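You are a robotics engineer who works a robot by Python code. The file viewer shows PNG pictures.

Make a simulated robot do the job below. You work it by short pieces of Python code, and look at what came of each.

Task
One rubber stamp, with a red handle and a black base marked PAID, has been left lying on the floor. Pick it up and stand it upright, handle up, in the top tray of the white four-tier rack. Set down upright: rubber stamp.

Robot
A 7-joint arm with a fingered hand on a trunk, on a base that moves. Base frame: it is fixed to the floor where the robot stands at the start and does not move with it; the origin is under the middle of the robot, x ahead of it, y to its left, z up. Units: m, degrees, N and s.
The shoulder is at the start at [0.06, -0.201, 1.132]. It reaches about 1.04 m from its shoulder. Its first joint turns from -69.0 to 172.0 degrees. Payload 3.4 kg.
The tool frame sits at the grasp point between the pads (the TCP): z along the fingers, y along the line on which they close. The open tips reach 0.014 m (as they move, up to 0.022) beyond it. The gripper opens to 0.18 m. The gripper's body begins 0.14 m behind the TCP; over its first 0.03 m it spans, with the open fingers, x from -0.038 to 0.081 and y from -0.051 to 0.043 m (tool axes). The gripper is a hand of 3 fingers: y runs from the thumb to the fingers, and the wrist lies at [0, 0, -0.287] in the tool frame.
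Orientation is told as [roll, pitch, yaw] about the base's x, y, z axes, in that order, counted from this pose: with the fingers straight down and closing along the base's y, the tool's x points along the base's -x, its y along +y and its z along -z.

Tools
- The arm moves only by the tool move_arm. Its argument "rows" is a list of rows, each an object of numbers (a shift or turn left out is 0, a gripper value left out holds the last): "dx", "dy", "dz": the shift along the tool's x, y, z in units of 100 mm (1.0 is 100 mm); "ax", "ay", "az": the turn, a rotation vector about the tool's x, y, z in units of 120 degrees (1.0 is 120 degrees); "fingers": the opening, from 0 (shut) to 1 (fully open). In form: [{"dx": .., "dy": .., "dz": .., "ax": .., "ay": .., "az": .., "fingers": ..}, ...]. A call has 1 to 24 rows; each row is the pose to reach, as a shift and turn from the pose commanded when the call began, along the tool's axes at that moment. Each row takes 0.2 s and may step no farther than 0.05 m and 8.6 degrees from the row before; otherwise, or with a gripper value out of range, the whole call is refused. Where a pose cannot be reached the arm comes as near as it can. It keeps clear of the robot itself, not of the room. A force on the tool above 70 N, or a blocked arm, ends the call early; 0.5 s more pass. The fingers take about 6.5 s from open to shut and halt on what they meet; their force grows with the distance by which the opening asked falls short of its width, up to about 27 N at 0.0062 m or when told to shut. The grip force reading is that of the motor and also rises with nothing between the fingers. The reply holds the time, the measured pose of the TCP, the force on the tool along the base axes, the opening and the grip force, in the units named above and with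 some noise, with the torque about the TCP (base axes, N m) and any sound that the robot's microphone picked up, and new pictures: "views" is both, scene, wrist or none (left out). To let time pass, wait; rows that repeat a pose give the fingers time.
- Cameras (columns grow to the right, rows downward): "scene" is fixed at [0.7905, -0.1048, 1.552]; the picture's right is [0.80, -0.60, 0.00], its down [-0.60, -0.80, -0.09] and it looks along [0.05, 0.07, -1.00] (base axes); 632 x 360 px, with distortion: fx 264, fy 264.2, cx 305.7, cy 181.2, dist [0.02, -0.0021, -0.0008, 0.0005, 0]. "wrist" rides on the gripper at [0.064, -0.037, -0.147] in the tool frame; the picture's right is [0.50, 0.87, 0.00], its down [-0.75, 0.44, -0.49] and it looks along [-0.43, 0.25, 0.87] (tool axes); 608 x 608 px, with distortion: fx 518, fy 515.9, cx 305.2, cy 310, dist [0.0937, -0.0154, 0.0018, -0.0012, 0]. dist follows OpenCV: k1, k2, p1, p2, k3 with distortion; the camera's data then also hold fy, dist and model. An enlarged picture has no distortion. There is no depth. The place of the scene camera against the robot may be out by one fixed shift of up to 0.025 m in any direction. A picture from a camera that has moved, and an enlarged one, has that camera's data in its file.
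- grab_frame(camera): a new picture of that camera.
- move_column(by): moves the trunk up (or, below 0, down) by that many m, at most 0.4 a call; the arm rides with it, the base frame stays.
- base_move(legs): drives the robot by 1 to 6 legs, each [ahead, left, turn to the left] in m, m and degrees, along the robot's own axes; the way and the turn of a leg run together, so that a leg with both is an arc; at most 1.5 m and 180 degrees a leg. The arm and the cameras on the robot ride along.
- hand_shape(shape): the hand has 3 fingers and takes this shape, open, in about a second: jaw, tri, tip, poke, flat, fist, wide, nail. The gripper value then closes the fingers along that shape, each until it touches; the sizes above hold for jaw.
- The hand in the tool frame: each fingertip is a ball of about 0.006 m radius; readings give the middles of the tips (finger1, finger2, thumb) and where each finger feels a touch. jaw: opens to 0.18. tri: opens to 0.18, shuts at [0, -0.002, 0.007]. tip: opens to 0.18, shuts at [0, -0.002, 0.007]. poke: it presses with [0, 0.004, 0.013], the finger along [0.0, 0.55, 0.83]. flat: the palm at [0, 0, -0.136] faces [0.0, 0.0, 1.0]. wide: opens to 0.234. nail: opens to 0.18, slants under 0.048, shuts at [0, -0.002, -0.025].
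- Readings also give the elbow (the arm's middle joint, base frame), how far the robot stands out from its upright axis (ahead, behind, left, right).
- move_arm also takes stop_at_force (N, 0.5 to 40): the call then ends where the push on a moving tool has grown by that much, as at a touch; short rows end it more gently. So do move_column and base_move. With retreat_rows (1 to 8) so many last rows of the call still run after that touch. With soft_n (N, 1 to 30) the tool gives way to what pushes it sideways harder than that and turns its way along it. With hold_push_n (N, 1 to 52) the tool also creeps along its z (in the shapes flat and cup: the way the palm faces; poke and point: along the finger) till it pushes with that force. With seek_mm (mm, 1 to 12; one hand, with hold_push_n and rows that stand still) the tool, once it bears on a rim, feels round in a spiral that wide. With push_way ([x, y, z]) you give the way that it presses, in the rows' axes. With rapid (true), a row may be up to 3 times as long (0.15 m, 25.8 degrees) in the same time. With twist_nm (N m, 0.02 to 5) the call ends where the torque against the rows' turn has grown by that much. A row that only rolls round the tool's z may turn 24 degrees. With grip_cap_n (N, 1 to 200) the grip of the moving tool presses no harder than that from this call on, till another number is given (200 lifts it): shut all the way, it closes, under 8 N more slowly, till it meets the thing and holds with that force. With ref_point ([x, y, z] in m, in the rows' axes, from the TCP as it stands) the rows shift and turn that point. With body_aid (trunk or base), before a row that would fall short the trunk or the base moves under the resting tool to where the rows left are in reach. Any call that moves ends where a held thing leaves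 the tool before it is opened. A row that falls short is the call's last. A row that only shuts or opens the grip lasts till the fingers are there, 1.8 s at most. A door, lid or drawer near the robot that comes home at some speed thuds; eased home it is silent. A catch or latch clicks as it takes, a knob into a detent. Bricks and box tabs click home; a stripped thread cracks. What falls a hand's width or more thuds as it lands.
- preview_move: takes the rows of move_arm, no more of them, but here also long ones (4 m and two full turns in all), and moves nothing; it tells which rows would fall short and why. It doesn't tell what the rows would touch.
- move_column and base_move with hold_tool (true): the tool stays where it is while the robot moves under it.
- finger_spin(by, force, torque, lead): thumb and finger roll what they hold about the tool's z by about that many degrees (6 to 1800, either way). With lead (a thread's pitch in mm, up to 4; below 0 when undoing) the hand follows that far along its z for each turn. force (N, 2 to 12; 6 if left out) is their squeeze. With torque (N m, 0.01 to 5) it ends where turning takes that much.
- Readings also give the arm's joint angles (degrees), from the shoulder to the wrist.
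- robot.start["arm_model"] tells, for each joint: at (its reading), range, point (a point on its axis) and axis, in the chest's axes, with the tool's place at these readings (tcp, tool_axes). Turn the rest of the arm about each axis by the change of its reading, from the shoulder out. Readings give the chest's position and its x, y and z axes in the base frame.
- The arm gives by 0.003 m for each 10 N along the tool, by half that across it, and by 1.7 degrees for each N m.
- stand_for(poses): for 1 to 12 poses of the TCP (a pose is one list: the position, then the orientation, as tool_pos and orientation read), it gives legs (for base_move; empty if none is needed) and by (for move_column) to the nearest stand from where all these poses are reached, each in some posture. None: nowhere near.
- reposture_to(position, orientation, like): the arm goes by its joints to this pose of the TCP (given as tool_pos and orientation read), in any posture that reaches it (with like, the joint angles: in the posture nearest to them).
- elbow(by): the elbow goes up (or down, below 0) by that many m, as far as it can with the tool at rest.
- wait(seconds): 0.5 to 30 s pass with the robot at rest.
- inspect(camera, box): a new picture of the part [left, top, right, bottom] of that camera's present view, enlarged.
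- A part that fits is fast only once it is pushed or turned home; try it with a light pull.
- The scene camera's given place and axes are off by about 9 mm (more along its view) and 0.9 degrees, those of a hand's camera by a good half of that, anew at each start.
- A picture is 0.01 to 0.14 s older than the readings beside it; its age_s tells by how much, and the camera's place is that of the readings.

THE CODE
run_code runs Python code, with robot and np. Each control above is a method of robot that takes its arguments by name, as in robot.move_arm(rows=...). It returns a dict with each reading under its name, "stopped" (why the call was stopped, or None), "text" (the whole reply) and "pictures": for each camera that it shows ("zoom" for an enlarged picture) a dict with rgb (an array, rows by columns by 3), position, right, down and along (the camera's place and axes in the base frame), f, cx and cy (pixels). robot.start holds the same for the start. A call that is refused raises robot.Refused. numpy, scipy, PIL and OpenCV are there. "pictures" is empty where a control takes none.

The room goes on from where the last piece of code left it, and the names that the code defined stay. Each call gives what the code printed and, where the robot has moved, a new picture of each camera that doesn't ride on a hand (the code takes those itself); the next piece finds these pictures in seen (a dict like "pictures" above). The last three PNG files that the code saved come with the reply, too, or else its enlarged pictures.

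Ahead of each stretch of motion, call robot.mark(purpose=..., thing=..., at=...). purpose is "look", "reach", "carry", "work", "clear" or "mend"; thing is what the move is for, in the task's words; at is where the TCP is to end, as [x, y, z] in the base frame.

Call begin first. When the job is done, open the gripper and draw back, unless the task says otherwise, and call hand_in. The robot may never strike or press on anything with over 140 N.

Request:
begin()

```text
The code runs in /workdir/runs/start0.
clock: 0.0
tool_pos: [0.5018, -0.202, 0.9734]
orientation: [-0.1, 0.0, 0.1]
wrist_force: [-0.5, 0.1, 0.3]
moment: [0.01, -0.01, -0.01]
grip_width: 0.1799
grasp_force: 0.1
shape: jaw
fingertips: [[0.0831, 0.048, 0.0071], [-0.0838, 0.0486, 0.0075], [0.0006, -0.0965, 0.0068]]
joint angles: [89.9, 49.0, -59.2, 103.4, -89.7, 115.4, 142.9]
elbow: [0.3335, -0.4728, 1.1105]
trunk travel left (down, up): [-0.241, 0.302]
robot x, y, heading: [-0.0047, -0.0005, 0.1]
stands out: [0.612, 0.287, 0.256, 0.563]
chest position: [0.0453, -0.0046, 1.1348]
chest axes: [[0.9904, 0.0006, -0.1384], [0.0, 1.0, 0.0045], [0.1384, -0.0045, 0.9904]]
at 0 s; pictures: scene
```

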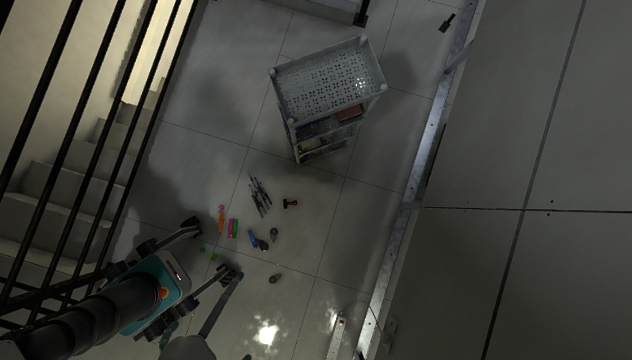

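```python
from PIL import Image
import json
s=robot.start
for k,v in s.items():
    if k not in('pictures',): print(k, v)
p=s['pictures']['scene']
print({k:v for k,v in p.items() if k!='rgb'})
def sv(r,name,cam='zoom',gain=1.0,gamma=1.0):
    im=r['pictures'][cam]['rgb'] if 'pictures' in r else r[cam]['rgb']
    im=np.clip(255*(np.asarray(im)/255.*gain)**gamma,0,255).astype(np.uint8)
    Image.fromarray(im).save(name)
z1=robot.inspect(camera='scene',box=[200,160,330,295]); sv(z1,'a.png',gamma=0.7)
z2=robot.inspect(camera='scene',box=[250,20,410,175]); sv(z2,'b.png',gamma=0.7)
z3=robot.inspect(camera='scene',box=[270,185,310,222]); sv(z3,'c.png',gamma=0.7)
print({k:v for k,v in z1['pictures']['zoom'].items() if k!='rgb'})
```

```text
stopped None
text clock: 0.0
tool_pos: [0.5018, -0.202, 0.9734]
orientation: [-0.1, 0.0, 0.1]
wrist_force: [-0.5, 0.1, 0.3]
moment: [0.01, -0.01, -0.01]
grip_width: 0.1799
grasp_force: 0.1
shape: jaw
fingertips: [[0.0831, 0.048, 0.0071], [-0.0838, 0.0486, 0.0075], [0.0006, -0.0965, 0.0068]]
joint angles: [89.9, 49.0, -59.2, 103.4, -89.7, 115.4, 142.9]
elbow: [0.3335, -0.4728, 1.1105]
trunk travel left (down, up): [-0.241, 0.302]
robot x, y, heading: [-0.0047, -0.0005, 0.1]
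stands out: [0.612, 0.287, 0.256, 0.563]
chest position: [0.0453, -0.0046, 1.1348]
chest axes: [[0.9904, 0.0006, -0.1384], [0.0, 1.0, 0.0045], [0.1384, -0.0045, 0.9904]]
clock 0.0
tool_pos [0.5018, -0.202, 0.9734]
orientation [-0.1, 0.0, 0.1]
wrist_force [-0.5, 0.1, 0.3]
moment [0.01, -0.01, -0.01]
grip_width 0.1799
grasp_force 0.1
shape jaw
fingertips [[0.0831, 0.048, 0.0071], [-0.0838, 0.0486, 0.0075], [0.0006, -0.0965, 0.0068]]
joint angles [89.9, 49.0, -59.2, 103.4, -89.7, 115.4, 142.9]
elbow [0.3335, -0.4728, 1.1105]
trunk travel left (down, up) [-0.241, 0.302]
robot x, y, heading [-0.0047, -0.0005, 0.1]
stands out [0.612, 0.287, 0.256, 0.563]
chest position [0.0453, -0.0046, 1.1348]
chest axes [[0.9904, 0.0006, -0.1384], [0.0, 1.0, 0.0045], [0.1384, -0.0045, 0.9904]]
arm_model {'at': [89.9, 49.0, -59.22, 103.37, -89.71, 115.43, 142.95], 'range': [[-66.0, 170.0], [-23.0, 147.0], [-147.0, 147.0], [2.0, 144.0], [-164.0, 164.0], [-115.0, 115.0], [-172.0, 172.0]], 'point': [[0.0156, -0.1209, 0.0007], [0.0156, -0.1959, 0.0011], [0.0913, -0.283, 0.0016], [0.2887, -0.4683, 0.0192], [0.3683, -0.4053, 0.0795], [0.4316, -0.1903, 0.1914], [0.4393, -0.1907, 0.1369]], 'axis': [[-0.0006, -1.0, 0.0045], [0.002, -0.0045, -1.0], [0.6556, -0.7551, 0.0047], [-0.3881, -0.3316, 0.8599], [0.4786, 0.7248, 0.4955], [-0.7896, 0.6022, -0.1181], [0.1413, -0.0089, -0.9899]], 'slides': [False, False, False, False, False, False, False], 'tcp': [0.4722, -0.1928, -0.093], 'tool_axes': [[-0.99, -0.0005, -0.1413], [0.0008, 1.0, -0.0089], [0.1413, -0.0089, -0.9899]]}
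{'position': array([ 0.7905, -0.1048,  1.552 ]), 'right': array([ 0.8013, -0.5983,  0.    ]), 'down': array([-0.5959, -0.798 , -0.0906]), 'along': array([ 0.0542,  0.0726, -0.9959]), 'f': 264.0, 'cx': 305.7, 'cy': 181.2, 'fy': 264.2, 'dist': array([ 0.02  , -0.0021, -0.0008,  0.0005,  0.    ]), 'model': 'radial', 'age_s': 0.03}
{'position': array([ 0.7905, -0.1048,  1.552 ]), 'right': array([ 0.8013, -0.5983,  0.    ]), 'down': array([-0.5959, -0.798 , -0.0906]), 'along': array([ 0.0542,  0.0726, -0.9959]), 'f': 701.2, 'cx': 423.6, 'cy': 56.1, 'age_s': 0.03}
at 0 s; pictures: a.png, b.png, c.png
```

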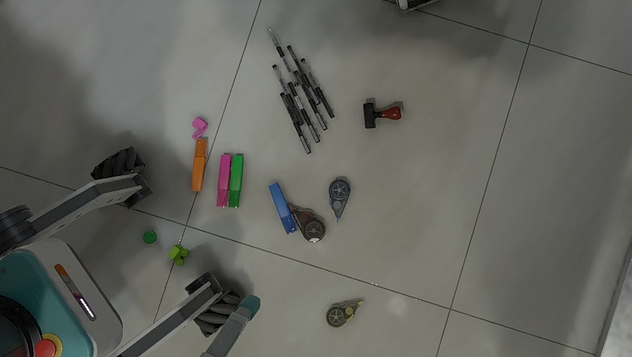

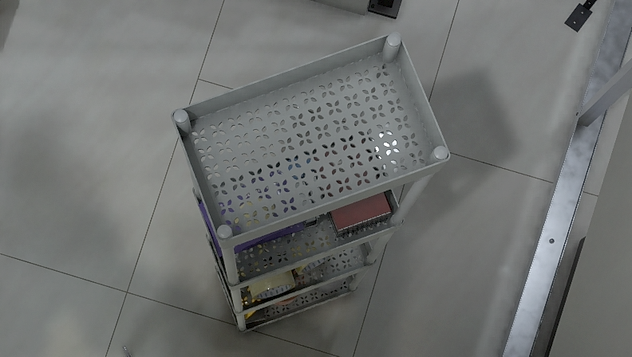

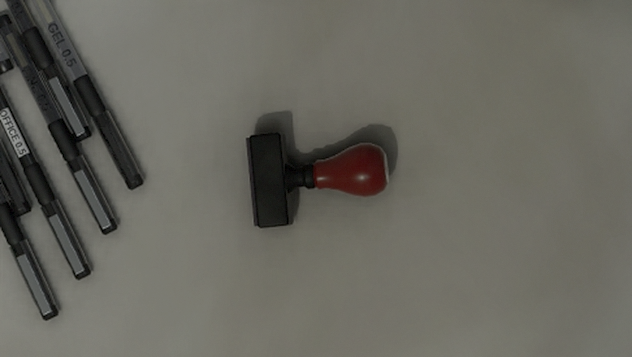

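```python
import cv2
from scipy.spatial.transform import Rotation as Rot
np.set_printoptions(precision=4,suppress=True)
def ray(p,u,v):
    if 'dist' in p and p.get('dist') is not None:
        K=np.array([[p['f'],0,p['cx']],[0,p.get('fy',p['f']),p['cy']],[0,0,1.]])
        x,y=cv2.undistortPoints(np.array([[[u,v]]],float),K,np.array(p['dist'],float))[0,0]
    else:
        x=(u-p['cx'])/p['f'];y=(v-p['cy'])/p.get('fy',p['f'])
    d=np.array(p['along'])+x*np.array(p['right'])+y*np.array(p['down'])
    return np.array(p['position']),d/np.linalg.norm(d)
def onz(p,u,v,z=0):
    o,d=ray(p,u,v);return o+d*(z-o[2])/d[2]
def proj(p,X):
    d=np.array(X)-p['position'];c=np.array([d@p['right'],d@p['down'],d@p['along']])
    K=np.array([[p['f'],0,p['cx']],[0,p.get('fy',p['f']),p['cy']],[0,0,1.]])
    return cv2.projectPoints(c[None],np.zeros(3),np.zeros(3),K,np.array(p.get('dist',np.zeros(5)),float))[0].ravel()
P1,P2,P3=[z['pictures']['zoom'] for z in (z1,z2,z3)]
for n,uv,z in [('base a',(248,137),.025),('base b',(255,227),.025),('base c',(282,132),.025),('base d',(289,224),.025),('neck',(314,177),.015),('tip',(388,168),.015),('bulb1',(367,143),.015),('bulb2',(372,196),.015)]:
    print(n,onz(P3,*uv,z))
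for uv in [(181,116),(394,39),(441,153),(224,231)]:
    print([onz(P2,*uv,z) for z in (.6,.7,.8)])
print('feet',onz(P2,242,329,0),onz(P2,354,289,0))
print('wheels',onz(P1,118,165,0.05),onz(P1,218,305,0.05))
z4=robot.inspect(camera='scene',box=[278,193,304,214]); sv(z4,'a.png',gamma=0.6)
w=robot.grab_frame(camera='wrist'); sv(w,'b.png','wrist',gamma=0.8)
z5=robot.inspect(camera='scene',box=[0,170,300,360]); sv(z5,'c.png',gamma=0.6)
print({k:v for k,v in w['pictures']['wrist'].items() if k!='rgb'})
```

```text
base a [0.7061 0.0015 0.025 ]
base b [ 0.6778 -0.044   0.025 ]
base c [ 0.7241 -0.0082  0.025 ]
base d [ 0.695  -0.0547  0.025 ]
neck [ 0.7231 -0.0408  0.015 ]
tip [ 0.7619 -0.063   0.015 ]
bulb1 [ 0.7607 -0.0434  0.015 ]
bulb2 [ 0.7442 -0.0707  0.015 ]
[array([0.9887, 0.3734, 0.6   ]), array([0.9679, 0.3231, 0.7   ]), array([0.9471, 0.2729, 0.8   ])]
[array([1.3455, 0.2711, 0.6   ]), array([1.2872, 0.2316, 0.7   ]), array([1.2289, 0.1921, 0.8   ])]
[array([1.2871, 0.0731, 0.6   ]), array([1.2349, 0.0544, 0.7   ]), array([1.1828, 0.0357, 0.8   ])]
[array([0.9312, 0.1784, 0.6   ]), array([0.9164, 0.1486, 0.7   ]), array([0.9016, 0.1189, 0.8   ])]
feet [0.9042 0.123  0.    ] [1.1965 0.0343 0.    ]
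wheels [0.2141 0.2066 0.05  ] [ 0.2174 -0.1563  0.05  ]
{'position': array([ 0.4386, -0.2376,  1.1198]), 'right': array([-0.5003,  0.8659,  0.0013]), 'down': array([0.754 , 0.4349, 0.4922]), 'along': array([ 0.4256,  0.2472, -0.8705]), 'f': 518.0, 'cx': 305.2, 'cy': 310.0, 'fy': 515.9, 'dist': array([ 0.0937, -0.0154,  0.0018, -0.0012,  0.    ]), 'model': 'radial', 'age_s': 0.02}
at 0 s; pictures: a.png, b.png, c.png
```

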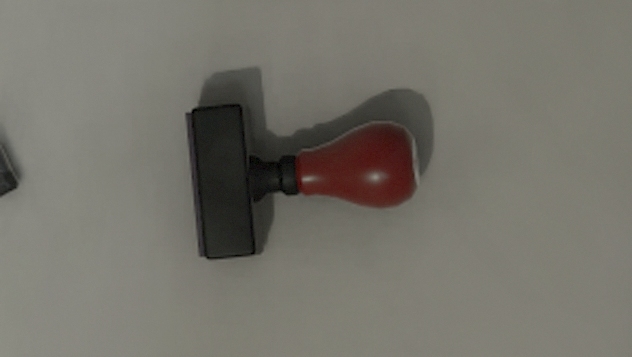

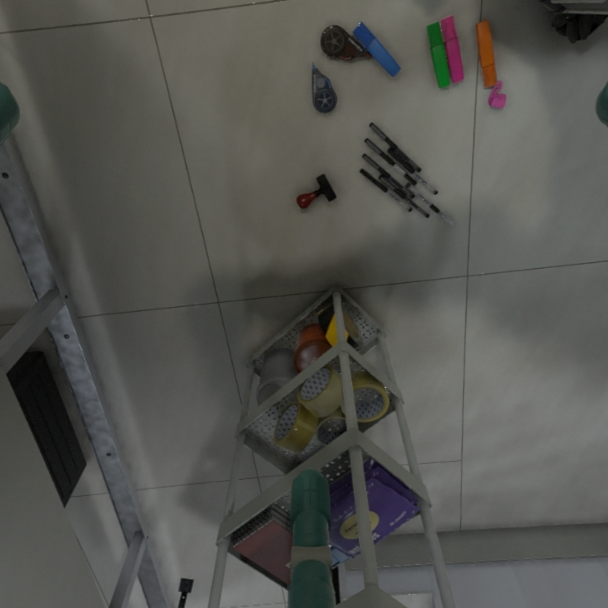

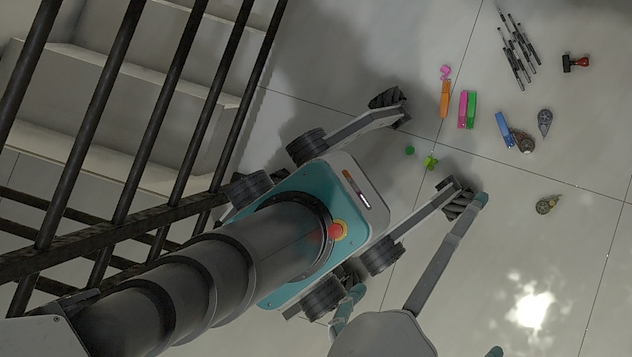

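```python
W0=w['pictures']['wrist']
w1=robot.inspect(camera='wrist',box=[266,141,366,241]); sv(w1,'a.png',gamma=0.6)
w2=robot.inspect(camera='wrist',box=[170,280,498,608]); sv(w2,'b.png',gamma=0.6)
z6=robot.inspect(camera='scene',box=[100,0,632,360]); sv(z6,'c.png',gamma=0.6)
R0=np.diag([-1.,1,-1])
def R_of(o): return Rot.from_euler('xyz',o,degrees=True).as_matrix()@R0
def o_of(R): return Rot.from_matrix(R@R0.T).as_euler('xyz',degrees=True)
h=np.array([0.86,-0.51,0]);h/=np.linalg.norm(h);up=np.array([0,0,1.])
def graspR(alpha,roll,side=0,h=h):
    a=np.radians(alpha)
    z=-up*np.cos(a)-h*np.sin(a)
    y=h*np.cos(a)-up*np.sin(a)   # roll 0: thumb on the base/top side
    R=np.column_stack([np.cross(y,z),y,z])@Rot.from_euler('z',roll,degrees=True).as_matrix()
    return Rot.from_rotvec(h*np.radians(side)).as_matrix()@R
B=np.array([0.751,-0.057,0.016])
for al in (0,15,30,45):
    for roll in (0,180):
        r=robot.stand_for(poses=[list(B)+list(o_of(graspR(al,roll)))])
        print(al,roll,r['text'])
```

```text
0 0 legs: [[0.375, 0.075, 0.0], [0.0, 0.0, 15.0]]
by: -0.2
0 180 legs: [[0.375, 0.075, 0.0], [0.0, 0.0, 15.0]]
by: -0.2
15 0 legs: [[0.525, 0.0, 0.0]]
by: -0.2
15 180 legs: [[0.525, 0.0, 0.0]]
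by: -0.2
30 0 legs: [[0.525, 0.0, 0.0]]
by: -0.2
30 180 legs: [[0.525, 0.0, 0.0]]
by: -0.2
45 0 legs: [[0.6, -0.15, 0.0], [0.0, 0.0, 30.0]]
by: -0.2
45 180 legs: [[0.675, -0.225, 0.0], [0.0, 0.0, 90.0]]
by: -0.2
at 0 s; pictures: scene, a.png, b.png, c.png
```

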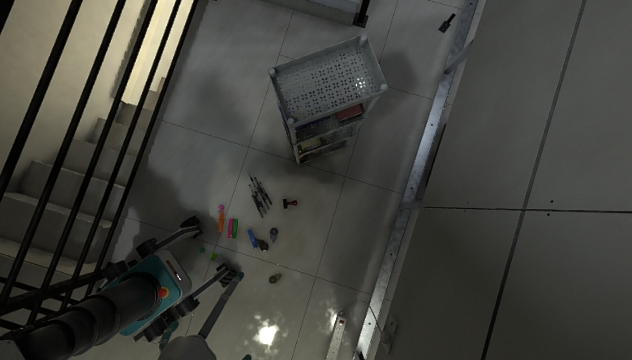

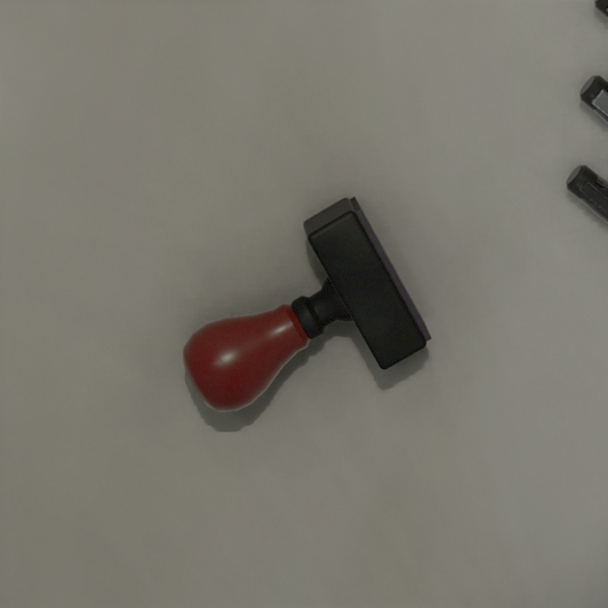

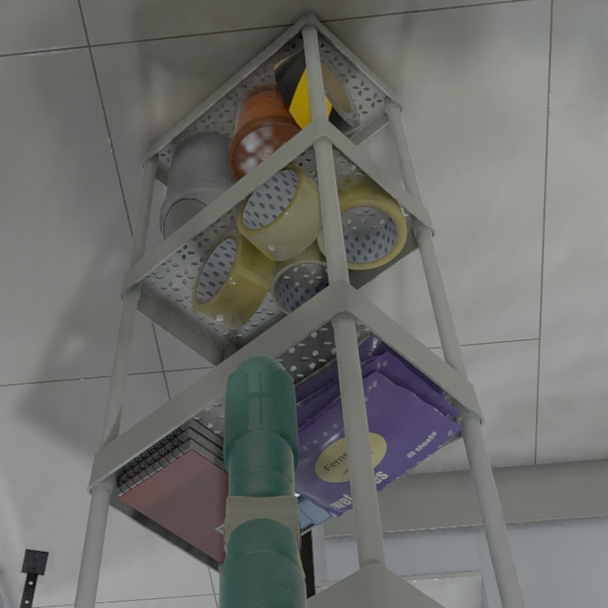

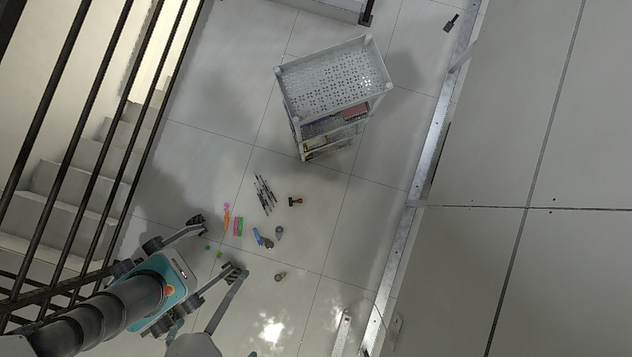

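```python
tiles=[]
for l in range(0,632,158):
    for t in range(0,360,90):
        tiles.append(robot.inspect(camera='scene',box=[max(l-6,0),max(t-4,0),min(l+164,632),min(t+94,360)])['pictures']['zoom'])
def ortho(tiles,x0=-0.5,x1=1.5,y0=-1.0,y1=0.7,res=0.0018,z=0.0,gamma=0.6):
    xs=np.arange(x0,x1,res);ys=np.arange(y1,y0,-res)
    X,Y=np.meshgrid(xs,ys);out=np.zeros(X.shape+(3,),np.uint8)
    for p in tiles:
        D=np.stack([X,Y,np.full_like(X,z)],-1)-p['position']
        a=D@p['along'];u=(D@p['right'])/a*p['f']+p['cx'];v=(D@p['down'])/a*p['f']+p['cy']
        im=np.asarray(p['rgb']);H,Wd=im.shape[:2]
        m=(u>=0)&(u<=Wd-1)&(v>=0)&(v<=H-1)&(a>0)
        o=cv2.remap(im,u.astype(np.float32),v.astype(np.float32),cv2.INTER_LINEAR);out[m]=o[m]
    out=(255*(out/255.)**gamma).astype(np.uint8)
    ov=out.copy()
    for x in np.arange(np.ceil(x0*10)/10,x1,0.1):
        c=int((x-x0)/res);cv2.line(ov,(c,0),(c,out.shape[0]),(255,255,0),1);cv2.putText(out,'%.1f'%x,(c+2,12),0,0.4,(255,255,0))
    for y in np.arange(np.ceil(y0*10)/10,y1,0.1):
        c=int((y1-y)/res);cv2.line(ov,(0,c),(out.shape[1],c),(255,255,0),1);cv2.putText(out,'%.1f'%y,(2,c-2),0,0.4,(255,255,0))
    return cv2.addWeighted(out,0.8,ov,0.2,0)
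Image.fromarray(ortho(tiles)).save('a.png')
w3=robot.inspect(camera='wrist',box=[0,0,608,608])
Image.fromarray(ortho([w3['pictures']['zoom']])).save('b.png')
```

```text
at 0 s; pictures: a.png, b.png
```

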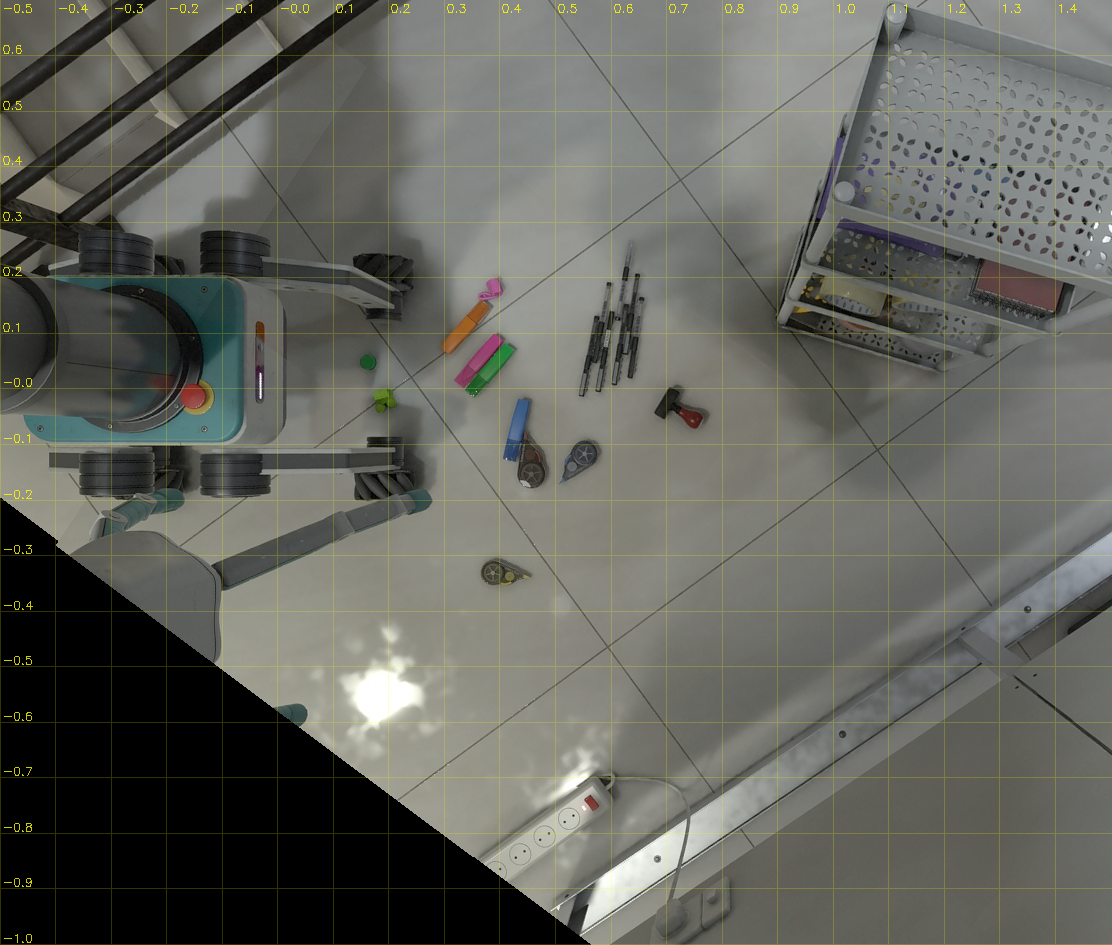

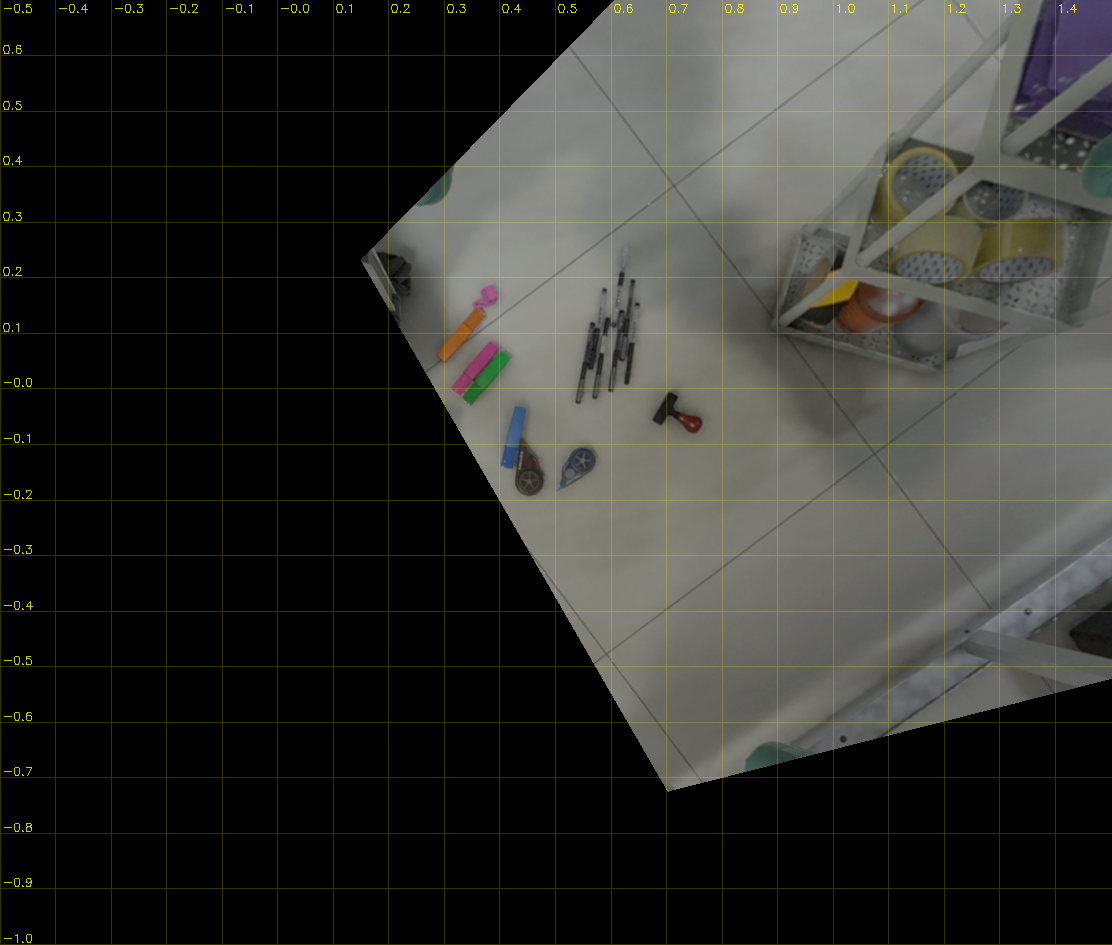

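```python
st=robot.start
def row_to(p0,Ra,p1,Rb,f=None):
    d=Ra.T@(np.array(p1)-np.array(p0))/0.1
    a=Rot.from_matrix(Ra.T@Rb).as_rotvec(degrees=True)/120
    r=dict(dx=float(d[0]),dy=float(d[1]),dz=float(d[2]),ax=float(a[0]),ay=float(a[1]),az=float(a[2]))
    if f is not None:r['fingers']=float(f)
    return r
p0=np.array(st['tool_pos']);Ra=R_of(st['orientation'])
for x in (0.35,0.4,0.45,0.5,0.55,0.6):
    r=robot.preview_move(rows=[row_to(p0,Ra,[x,-0.25,0.016],Ra)])
    print(x,r['text'],'|',robot.stand_for(poses=[[x,-0.25,0.016,0,0,0]])['text'].replace('\n',' '))
print(r.keys())
za=robot.inspect(camera='scene',box=[165,205,255,300]); sv(za,'a.png',gamma=0.5)
zb=robot.inspect(camera='scene',box=[85,235,215,360]); sv(zb,'b.png',gamma=0.5)
zc=robot.inspect(camera='wrist',box=[508,0,608,100]); sv(zc,'c.png',gamma=0.5)
```

```text
0.35 would fall short: row 1 (row 1: joint 4 at its end (1 is at the shoulder); short by 0.157 m and 0.0 degrees; the last pose is in reach with the trunk moved by -0.2 m; with body_aid the robot looks for a place from which the rows are in reach)
fingertips at the last pose, as now bent (base frame): [[0.267, -0.2, 0.01], [0.433, -0.2, 0.01], [0.35, -0.344, 0.01]] | legs: [] by: -0.2
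0.4 would fall short: row 1 (row 1: joint 4 at its end (1 is at the shoulder); short by 0.178 m and 0.0 degrees; the last pose is in reach with the trunk moved by -0.2 m; with body_aid the robot looks for a place from which the rows are in reach)
fingertips at the last pose, as now bent (base frame): [[0.317, -0.2, 0.01], [0.483, -0.2, 0.01], [0.4, -0.344, 0.01]] | legs: [[0.075, 0.0, 0.0]] by: -0.2
0.45 would fall short: row 1 (row 1: joint 4 at its end (1 is at the shoulder); short by 0.201 m and 0.0 degrees; the last pose is in reach with the trunk moved by -0.2 m; with body_aid the robot looks for a place from which the rows are in reach)
fingertips at the last pose, as now bent (base frame): [[0.367, -0.2, 0.01], [0.533, -0.2, 0.01], [0.45, -0.344, 0.01]] | legs: [[0.075, 0.0, 0.0]] by: -0.2
0.5 would fall short: row 1 (row 1: joint 4 at its end (1 is at the shoulder); short by 0.227 m and 0.0 degrees; the last pose is in reach with the trunk moved by -0.2 m; with body_aid the robot looks for a place from which the rows are in reach)
fingertips at the last pose, as now bent (base frame): [[0.417, -0.2, 0.01], [0.583, -0.2, 0.01], [0.5, -0.344, 0.01]] | legs: [[0.15, 0.075, 0.0]] by: -0.2
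0.55 would fall short: row 1 (row 1: joint 4 at its end (1 is at the shoulder); short by 0.259 m and 0.0 degrees; the last pose is in reach with the trunk moved by -0.2 m; with body_aid the robot looks for a place from which the rows are in reach)
fingertips at the last pose, as now bent (base frame): [[0.467, -0.2, 0.01], [0.633, -0.2, 0.01], [0.55, -0.344, 0.01]] | legs: [[0.375, 0.0, 0.0]] by: -0.2
0.6 would fall short: row 1 (row 1: joint 4 at its end (1 is at the shoulder); short by 0.289 m and 0.0 degrees; no clear posture reaches the last pose from here; it does with the base 0.6 m ahead and 0.0 to the left and the trunk moved by -0.15; with body_aid the robot looks for a place from which the rows are in reach)
fingertips at the last pose, as now bent (base frame): [[0.517, -0.2, 0.01], [0.683, -0.2, 0.01], [0.6, -0.344, 0.01]] | legs: [[0.375, 0.0, 0.0]] by: -0.2
dict_keys(['stopped', 'text', 'would fall short', 'fingertips at the last pose, as now bent (base frame)', 'pictures'])
at 0 s; pictures: scene, a.png, b.png, c.png
```

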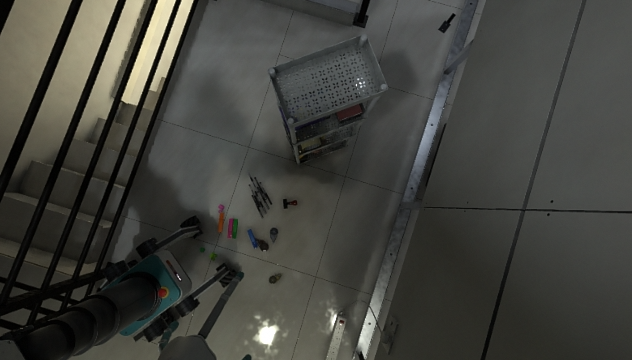

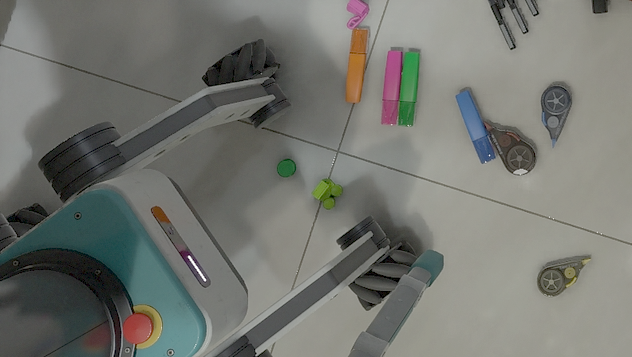

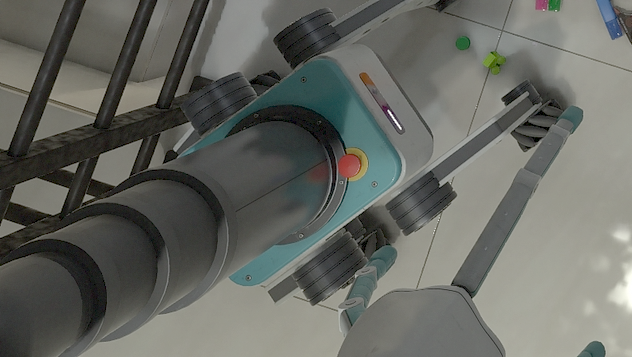

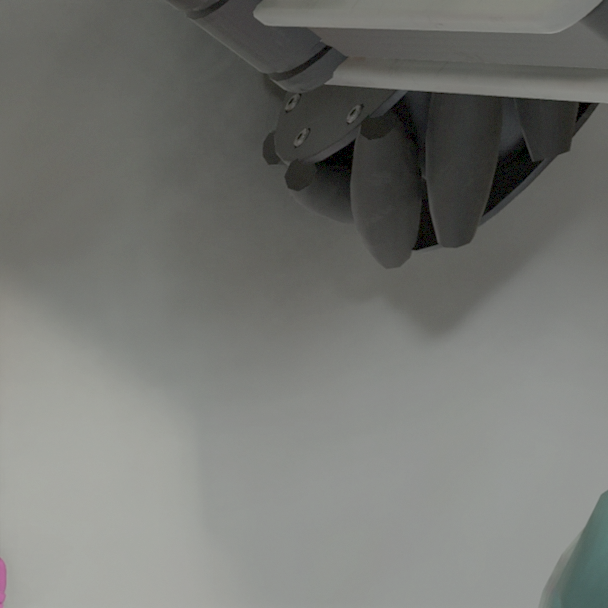

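```python
W2=w2['pictures']['zoom']
def tri(*rays):
    A=np.zeros((3,3));b=np.zeros(3)
    for o,d in rays:
        M=np.eye(3)-np.outer(d,d);A+=M;b+=M@o
    X=np.linalg.solve(A,b)
    return X,[round(float(np.linalg.norm(np.cross(X-o,d))),4) for o,d in rays]
for uv in [(308,13),(310,25),(322,122),(323,138),(341,282),(344,313),(372,563)]:
    print(uv,tri(ray(W2,*uv),(np.array([0.893,0.112,0]),up)))
zr=robot.inspect(camera='scene',box=[262,28,394,132]); sv(zr,'a.png',gamma=0.7)
robot.mark(purpose='reach',thing='rubber stamp',at=[0.75,-0.06,0.025])
r=robot.move_column(by=-0.24);print(r['text'])
w=robot.grab_frame(camera='wrist'); sv(w,'b.png','wrist',gamma=0.7)
```

```text
(308, 13) (array([ 0.8929,  0.1122, -0.0111]), [0.0002, 0.0002])
(310, 25) (array([0.8926, 0.1125, 0.0231]), [0.0006, 0.0006])
(322, 122) (array([0.8925, 0.1127, 0.2489]), [0.0009, 0.0009])
(323, 138) (array([0.8927, 0.1123, 0.2792]), [0.0004, 0.0004])
(341, 282) (array([0.8925, 0.1127, 0.4967]), [0.0009, 0.0009])
(344, 313) (array([0.8926, 0.1125, 0.5332]), [0.0006, 0.0006])
(372, 563) (array([0.8929, 0.1121, 0.7492]), [0.0001, 0.0001])
clock: 3.7
tool_pos: [0.5028, -0.2004, 0.7336]
orientation: [0.0, 0.1, 0.1]
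wrist_force: [-0.4, -0.7, 0.3]
moment: [0.0, -0.05, -0.05]
grip_width: 0.1799
grasp_force: 0.1
shape: jaw
fingertips: [[0.0831, 0.048, 0.0071], [-0.0838, 0.0486, 0.0075], [0.0006, -0.0965, 0.0068]]
joint angles: [115.0, 56.5, -55.0, 124.5, -77.9, 115.5, 159.2]
elbow: [0.4206, -0.5088, 0.8651]
trunk travel left (down, up): [-0.001, 0.542]
robot x, y, heading: [-0.0046, -0.0005, 0.1]
stands out: [0.616, 0.286, 0.256, 0.592]
chest position: [0.1723, -0.0041, 0.8938]
chest axes: [[0.8285, 0.0026, -0.56], [0.0, 1.0, 0.0047], [0.56, -0.0039, 0.8285]]
at 4 s; pictures: scene, a.png, b.png
```

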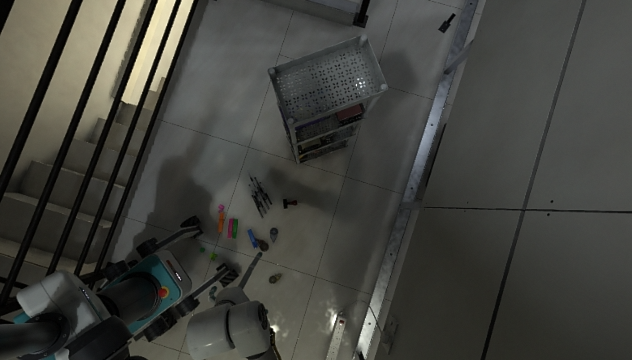

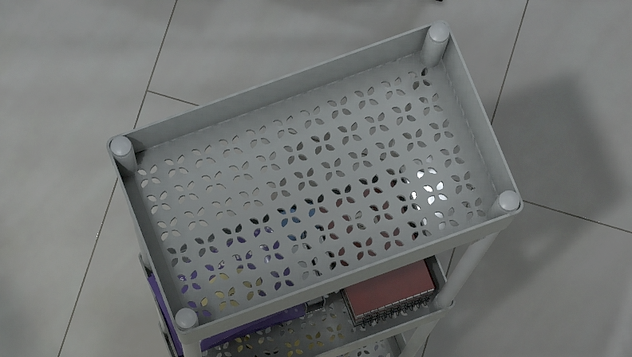

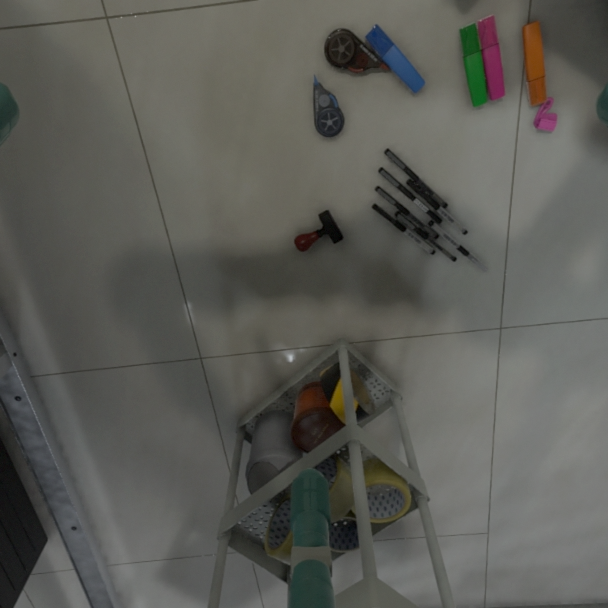

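```python
def get_tiles():
    T=[]
    for l in range(0,632,158):
        for t in range(0,360,90):
            T.append(robot.inspect(camera='scene',box=[max(l-6,0),max(t-4,0),min(l+164,632),min(t+94,360)])['pictures']['zoom'])
    return T
tiles2=get_tiles()
Image.fromarray(ortho(tiles2,x0=-0.9,x1=1.0,y0=-1.0,y1=0.7,gamma=0.5)).save('a.png')
Image.fromarray(ortho(tiles,x0=-0.35,x1=0.35,y0=-0.3,y1=0.3,res=0.0007,z=0.055,gamma=0.45)).save('b.png')
w4=robot.inspect(camera='wrist',box=[280,0,608,328]);W4=w4['pictures']['zoom']
w5=robot.inspect(camera='wrist',box=[270,180,370,280]);W5=w5['pictures']['zoom']
A=ortho([W4],x0=0.1,x1=0.8,y0=-0.4,y1=0.3,res=0.001,z=0.01);Bm=ortho(tiles,x0=0.1,x1=0.8,y0=-0.4,y1=0.3,res=0.001,z=0.01)
Image.fromarray(np.hstack([A,Bm])).save('c.png')
AM=st['arm_model'];Q0=np.array(AM['at']);RG=np.array(AM['range']);PT=np.array(AM['point']);AX=np.array(AM['axis']);AX/=np.linalg.norm(AX,axis=1)[:,None]
def fk(q,cp,cR):
    R=np.eye(3);t=np.zeros(3);pts=[]
    for i in range(7):
        pts.append(cp+cR@(R@PT[i]+t))
        Ri=cv2.Rodrigues(AX[i]*np.radians(q[i]-Q0[i]))[0]
        t=R@(PT[i]-Ri@PT[i])+t;R=R@Ri
    return cp+cR@(R@np.array(AM['tcp'])+t),cR@R@np.array(AM['tool_axes']).T,np.array(pts)
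def chest(r): return np.array(r['chest position']),np.array(r['chest axes']).T
last=r
p_,R_,pts=fk(r['joint angles'],*chest(r));print(p_,o_of(R_),pts)
for e in (2,10,20,30,40,50,60):
    q=Q0.copy();q[3]=e;pts=fk(q,*chest(r))[2];print(e,np.linalg.norm(pts[5]-pts[1]))
```

```text
[ 0.5005 -0.1965  0.7382] [-0.1198 -0.0716  0.113 ] [[ 0.1856 -0.125   0.8851]
 [ 0.1858 -0.2     0.8851]
 [ 0.249  -0.296   0.8752]
 [ 0.4208 -0.5059  0.867 ]
 [ 0.4853 -0.4236  0.9219]
 [ 0.5002 -0.196   1.0255]
 [ 0.5001 -0.196   0.9704]]
2 0.7428307313397853
10 0.7397884384975157
20 0.7309283745212269
30 0.7165144901881183
40 0.6966571182977082
50 0.671508329833228
60 0.6412608604653538
at 4 s; pictures: a.png, b.png, c.png
```

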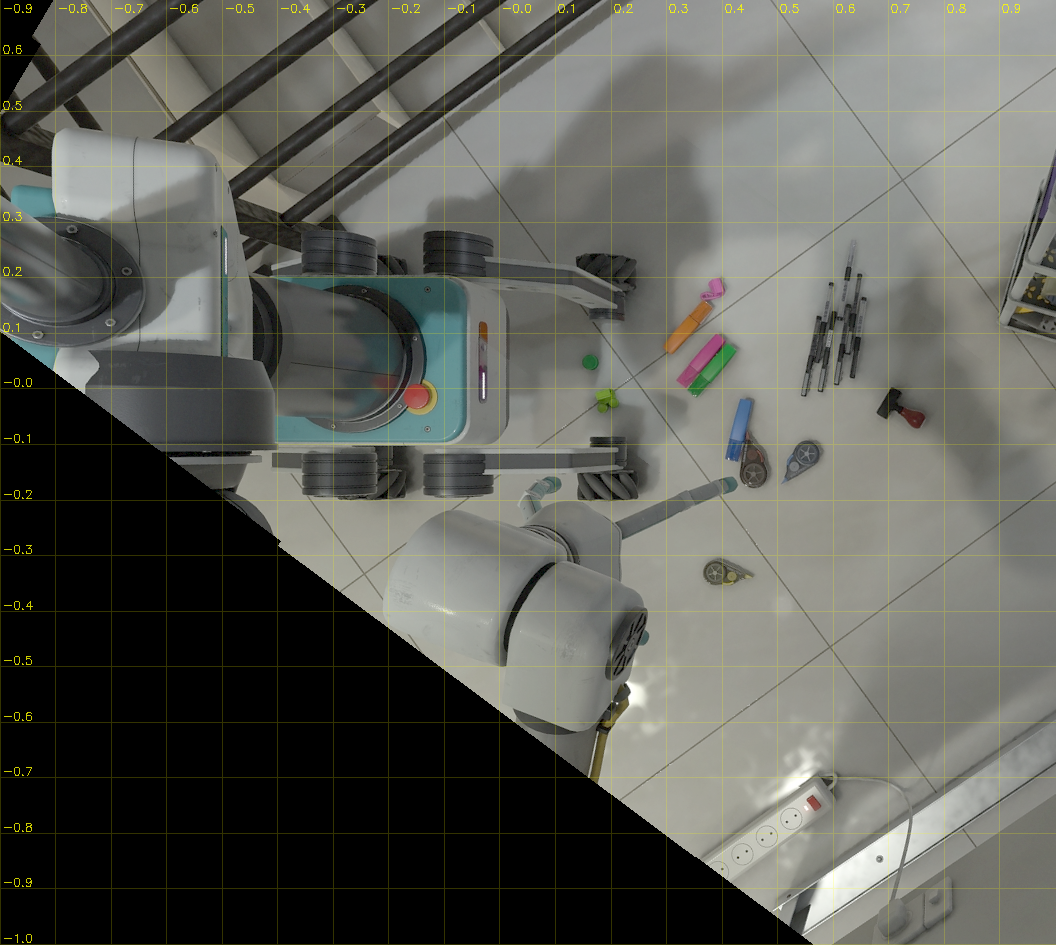

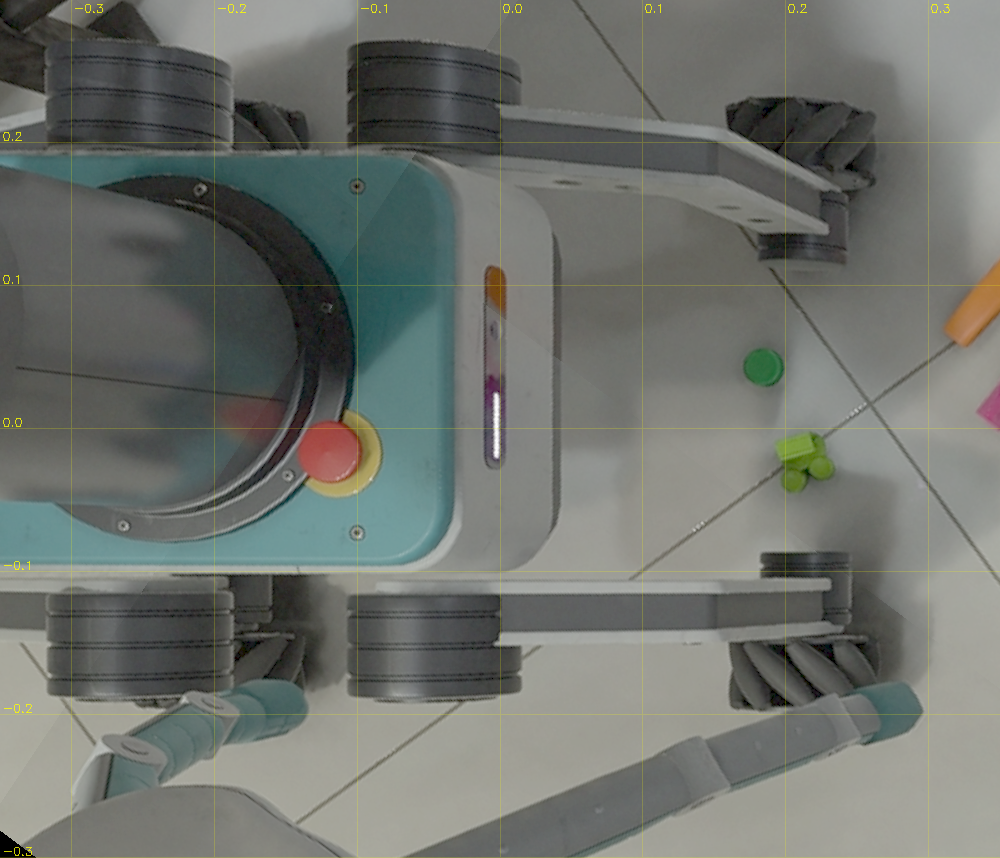

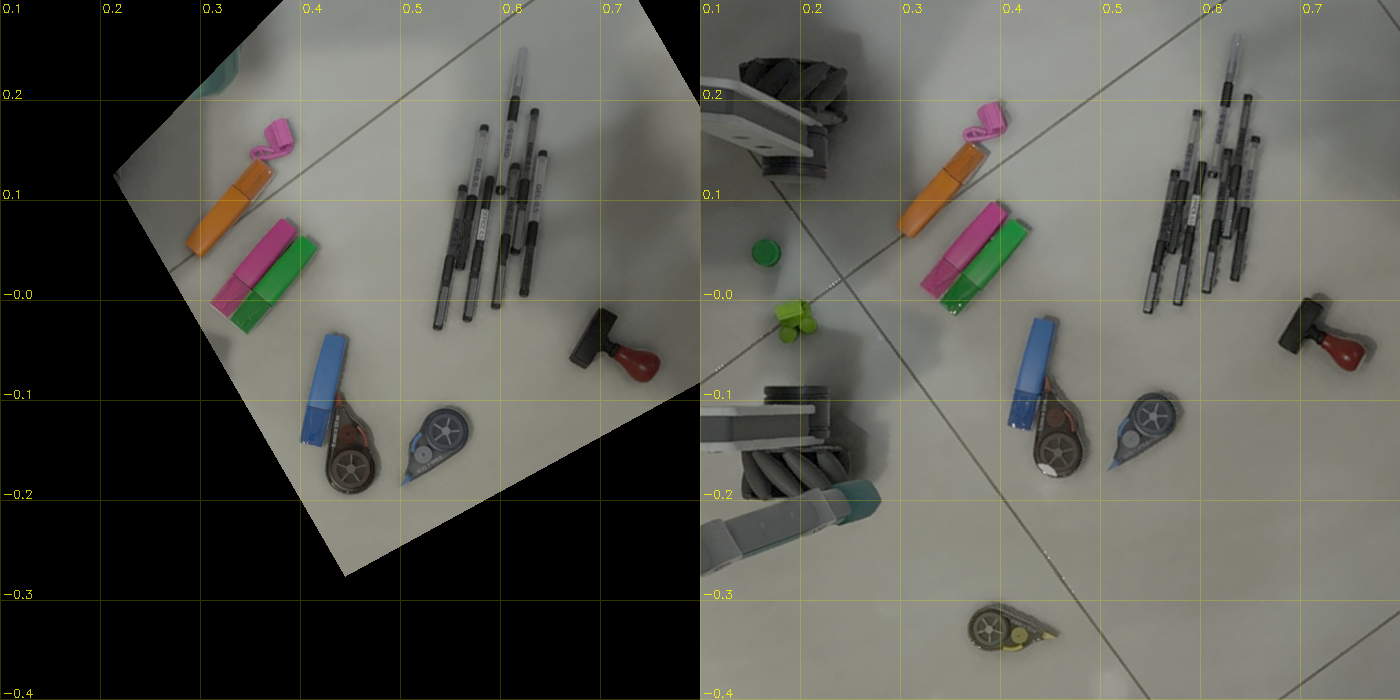

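```python
from scipy.optimize import minimize, least_squares
off=np.array([-0.011,-0.016])  # scene camera -> base frame
def seg(a,b,r,n=8): return [(*(np.array(a)+(np.array(b)-np.array(a))*t+off),r) for t in np.linspace(0,1,n)]
OB={'gcap':seg((.166,.048),(.166,.048),.015,1),'lime':seg((.195,-.02),(.195,-.02),.025,1),'orange':seg((.305,.072),(.372,.147),.013),
'pink':seg((.33,.012),(.397,.088),.013),'green':seg((.348,-.005),(.417,.072),.013),'blue':seg((.443,-.027),(.42,-.12),.014),
'brown':seg((.457,-.152),(.457,-.152),.026,1),'btape':seg((.553,-.116),(.553,-.116),.025,1)+seg((.53,-.14),(.511,-.167),.008),
'yellow':seg((.39,-.328),(.39,-.328),.025,1)+seg((.42,-.335),(.42,-.335),.016,1)+seg((.453,-.336),(.453,-.336),.005,1),'strip':seg((.57,-.73),(.3,-.92),.035,20)}
ON=[k for k in OB for _ in OB[k]];OA=np.array([c for k in OB for c in OB[k]])
def R2(t): t=np.radians(t);return np.array([[np.cos(t),-np.sin(t)],[np.sin(t),np.cos(t)]])
def clear(pose):
    L=np.abs((OA[:,:2]-pose[:2])@R2(pose[2]))
    def bx(c,hs):
        d=np.abs(L-c)-hs;return np.linalg.norm(np.maximum(d,0),axis=1)+np.minimum(d.max(1),0)
    return np.minimum(bx([.2,.187],[.052,.026]),bx([.2,.13],[.031,.03]))-OA[:,2]
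def arc(pose,leg,n=40):
    out=[];p=np.array(pose,float)
    for i in range(n):
        p=p+np.r_[R2(p[2]+leg[2]/n/2)@np.array(leg[:2])/n,leg[2]/n];out.append(p)
    return out
def leg_to(a,b):
    t=b[2]-a[2];k=1/np.sinc(t/360)
    return [float(x) for x in np.r_[k*R2(a[2]+t/2).T@(np.array(b[:2])-a[:2]),t]]
gapc=(np.array([.457,-.152])+[.39,-.328])/2+off
S=np.array(last['robot x, y, heading'])
for hd in (60,64,68):
  for dr in (-21,-17):
    dv=R2(dr)[:,0]
    A=np.r_[gapc-0.12*dv-R2(hd)@[.2,-.187],hd];Bp=np.r_[gapc+0.14*dv-R2(hd)@[.2,-.187],hd]
    l1=leg_to(S,A);l2=leg_to(A,Bp)
    print(hd,dr,A,Bp,np.round(l1,3),np.round(l2,3))
    for path in (arc(S,l1),arc(A,l2)):
        C=np.min([clear(p) for p in path],0)
        nv=min((p[:2]+R2(p[2])@[-.252,s*.213])@[.602,.798] for p in path for s in(1,-1))
        print('   ',{k:round(float(min(c for c,n in zip(C,ON) if n==k)),3) for k in OB},round(nv,3))
zz=robot.inspect(camera='wrist',box=[300,10,430,140]);sv(zz,'a.png',gamma=0.55)
zz=robot.inspect(camera='scene',box=[250,255,300,295]);sv(zz,'b.png',gamma=0.55)
sv(w5,'c.png',gamma=0.5)
```

```text
60 -21 [ 0.0385 -0.2927 60.    ] [ 0.2813 -0.3859 60.    ] [-0.114 -0.287 59.9  ] [ 0.041 -0.257  0.   ]
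    {'gcap': 0.016, 'lime': 0.041, 'orange': 0.072, 'pink': 0.121, 'green': 0.124, 'blue': 0.061, 'brown': 0.072, 'btape': 0.143, 'yellow': 0.085, 'strip': 0.336} -0.486
    {'gcap': 0.048, 'lime': -0.015, 'orange': 0.124, 'pink': 0.085, 'green': 0.083, 'blue': 0.041, 'brown': 0.013, 'btape': 0.036, 'yellow': 0.014, 'strip': 0.12} -0.485
60 -17 [ 0.0358 -0.3006 60.    ] [ 0.2844 -0.3766 60.    ] [-0.121 -0.293 59.9  ] [ 0.058 -0.253  0.   ]
    {'gcap': 0.015, 'lime': 0.042, 'orange': 0.072, 'pink': 0.122, 'green': 0.124, 'blue': 0.068, 'brown': 0.076, 'btape': 0.146, 'yellow': 0.082, 'strip': 0.331} -0.494
    {'gcap': 0.044, 'lime': -0.022, 'orange': 0.114, 'pink': 0.075, 'green': 0.074, 'blue': 0.043, 'brown': 0.012, 'btape': 0.031, 'yellow': 0.013, 'strip': 0.126} -0.492
64 -21 [ 0.0447 -0.3108 64.    ] [ 0.2875 -0.404  64.    ] [-0.129 -0.305 63.9  ] [ 0.023 -0.259  0.   ]
    {'gcap': 0.018, 'lime': 0.042, 'orange': 0.072, 'pink': 0.121, 'green': 0.124, 'blue': 0.061, 'brown': 0.074, 'btape': 0.145, 'yellow': 0.082, 'strip': 0.309} -0.509
    {'gcap': 0.075, 'lime': 0.012, 'orange': 0.151, 'pink': 0.109, 'green': 0.107, 'blue': 0.043, 'brown': 0.014, 'btape': 0.037, 'yellow': 0.015, 'strip': 0.093} -0.507
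64 -17 [ 0.042  -0.3187 64.    ] [ 0.2906 -0.3947 64.    ] [-0.136 -0.31  63.9  ] [ 0.041 -0.257  0.   ]
    {'gcap': 0.017, 'lime': 0.042, 'orange': 0.072, 'pink': 0.122, 'green': 0.124, 'blue': 0.068, 'brown': 0.078, 'btape': 0.148, 'yellow': 0.079, 'strip': 0.304} -0.517
    {'gcap': 0.071, 'lime': 0.005, 'orange': 0.142, 'pink': 0.1, 'green': 0.098, 'blue': 0.044, 'brown': 0.013, 'btape': 0.032, 'yellow': 0.014, 'strip': 0.099} -0.515
68 -21 [ 0.0522 -0.3284 68.    ] [ 0.2949 -0.4216 68.    ] [-0.145 -0.322 67.9  ] [ 0.005 -0.26   0.   ]
    {'gcap': 0.02, 'lime': 0.042, 'orange': 0.073, 'pink': 0.122, 'green': 0.124, 'blue': 0.062, 'brown': 0.076, 'btape': 0.148, 'yellow': 0.079, 'strip': 0.283} -0.529
    {'gcap': 0.103, 'lime': 0.04, 'orange': 0.177, 'pink': 0.134, 'green': 0.128, 'blue': 0.044, 'brown': 0.016, 'btape': 0.039, 'yellow': 0.017, 'strip': 0.067} -0.527
68 -17 [ 0.0494 -0.3363 68.    ] [ 0.2981 -0.4123 68.    ] [-0.152 -0.327 67.9  ] [ 0.023 -0.259  0.   ]
    {'gcap': 0.019, 'lime': 0.042, 'orange': 0.073, 'pink': 0.122, 'green': 0.124, 'blue': 0.068, 'brown': 0.08, 'btape': 0.151, 'yellow': 0.076, 'strip': 0.278} -0.537
    {'gcap': 0.098, 'lime': 0.032, 'orange': 0.168, 'pink': 0.124, 'green': 0.122, 'blue': 0.046, 'brown': 0.014, 'btape': 0.033, 'yellow': 0.015, 'strip': 0.072} -0.535
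at 4 s; pictures: a.png, b.png, c.png
```

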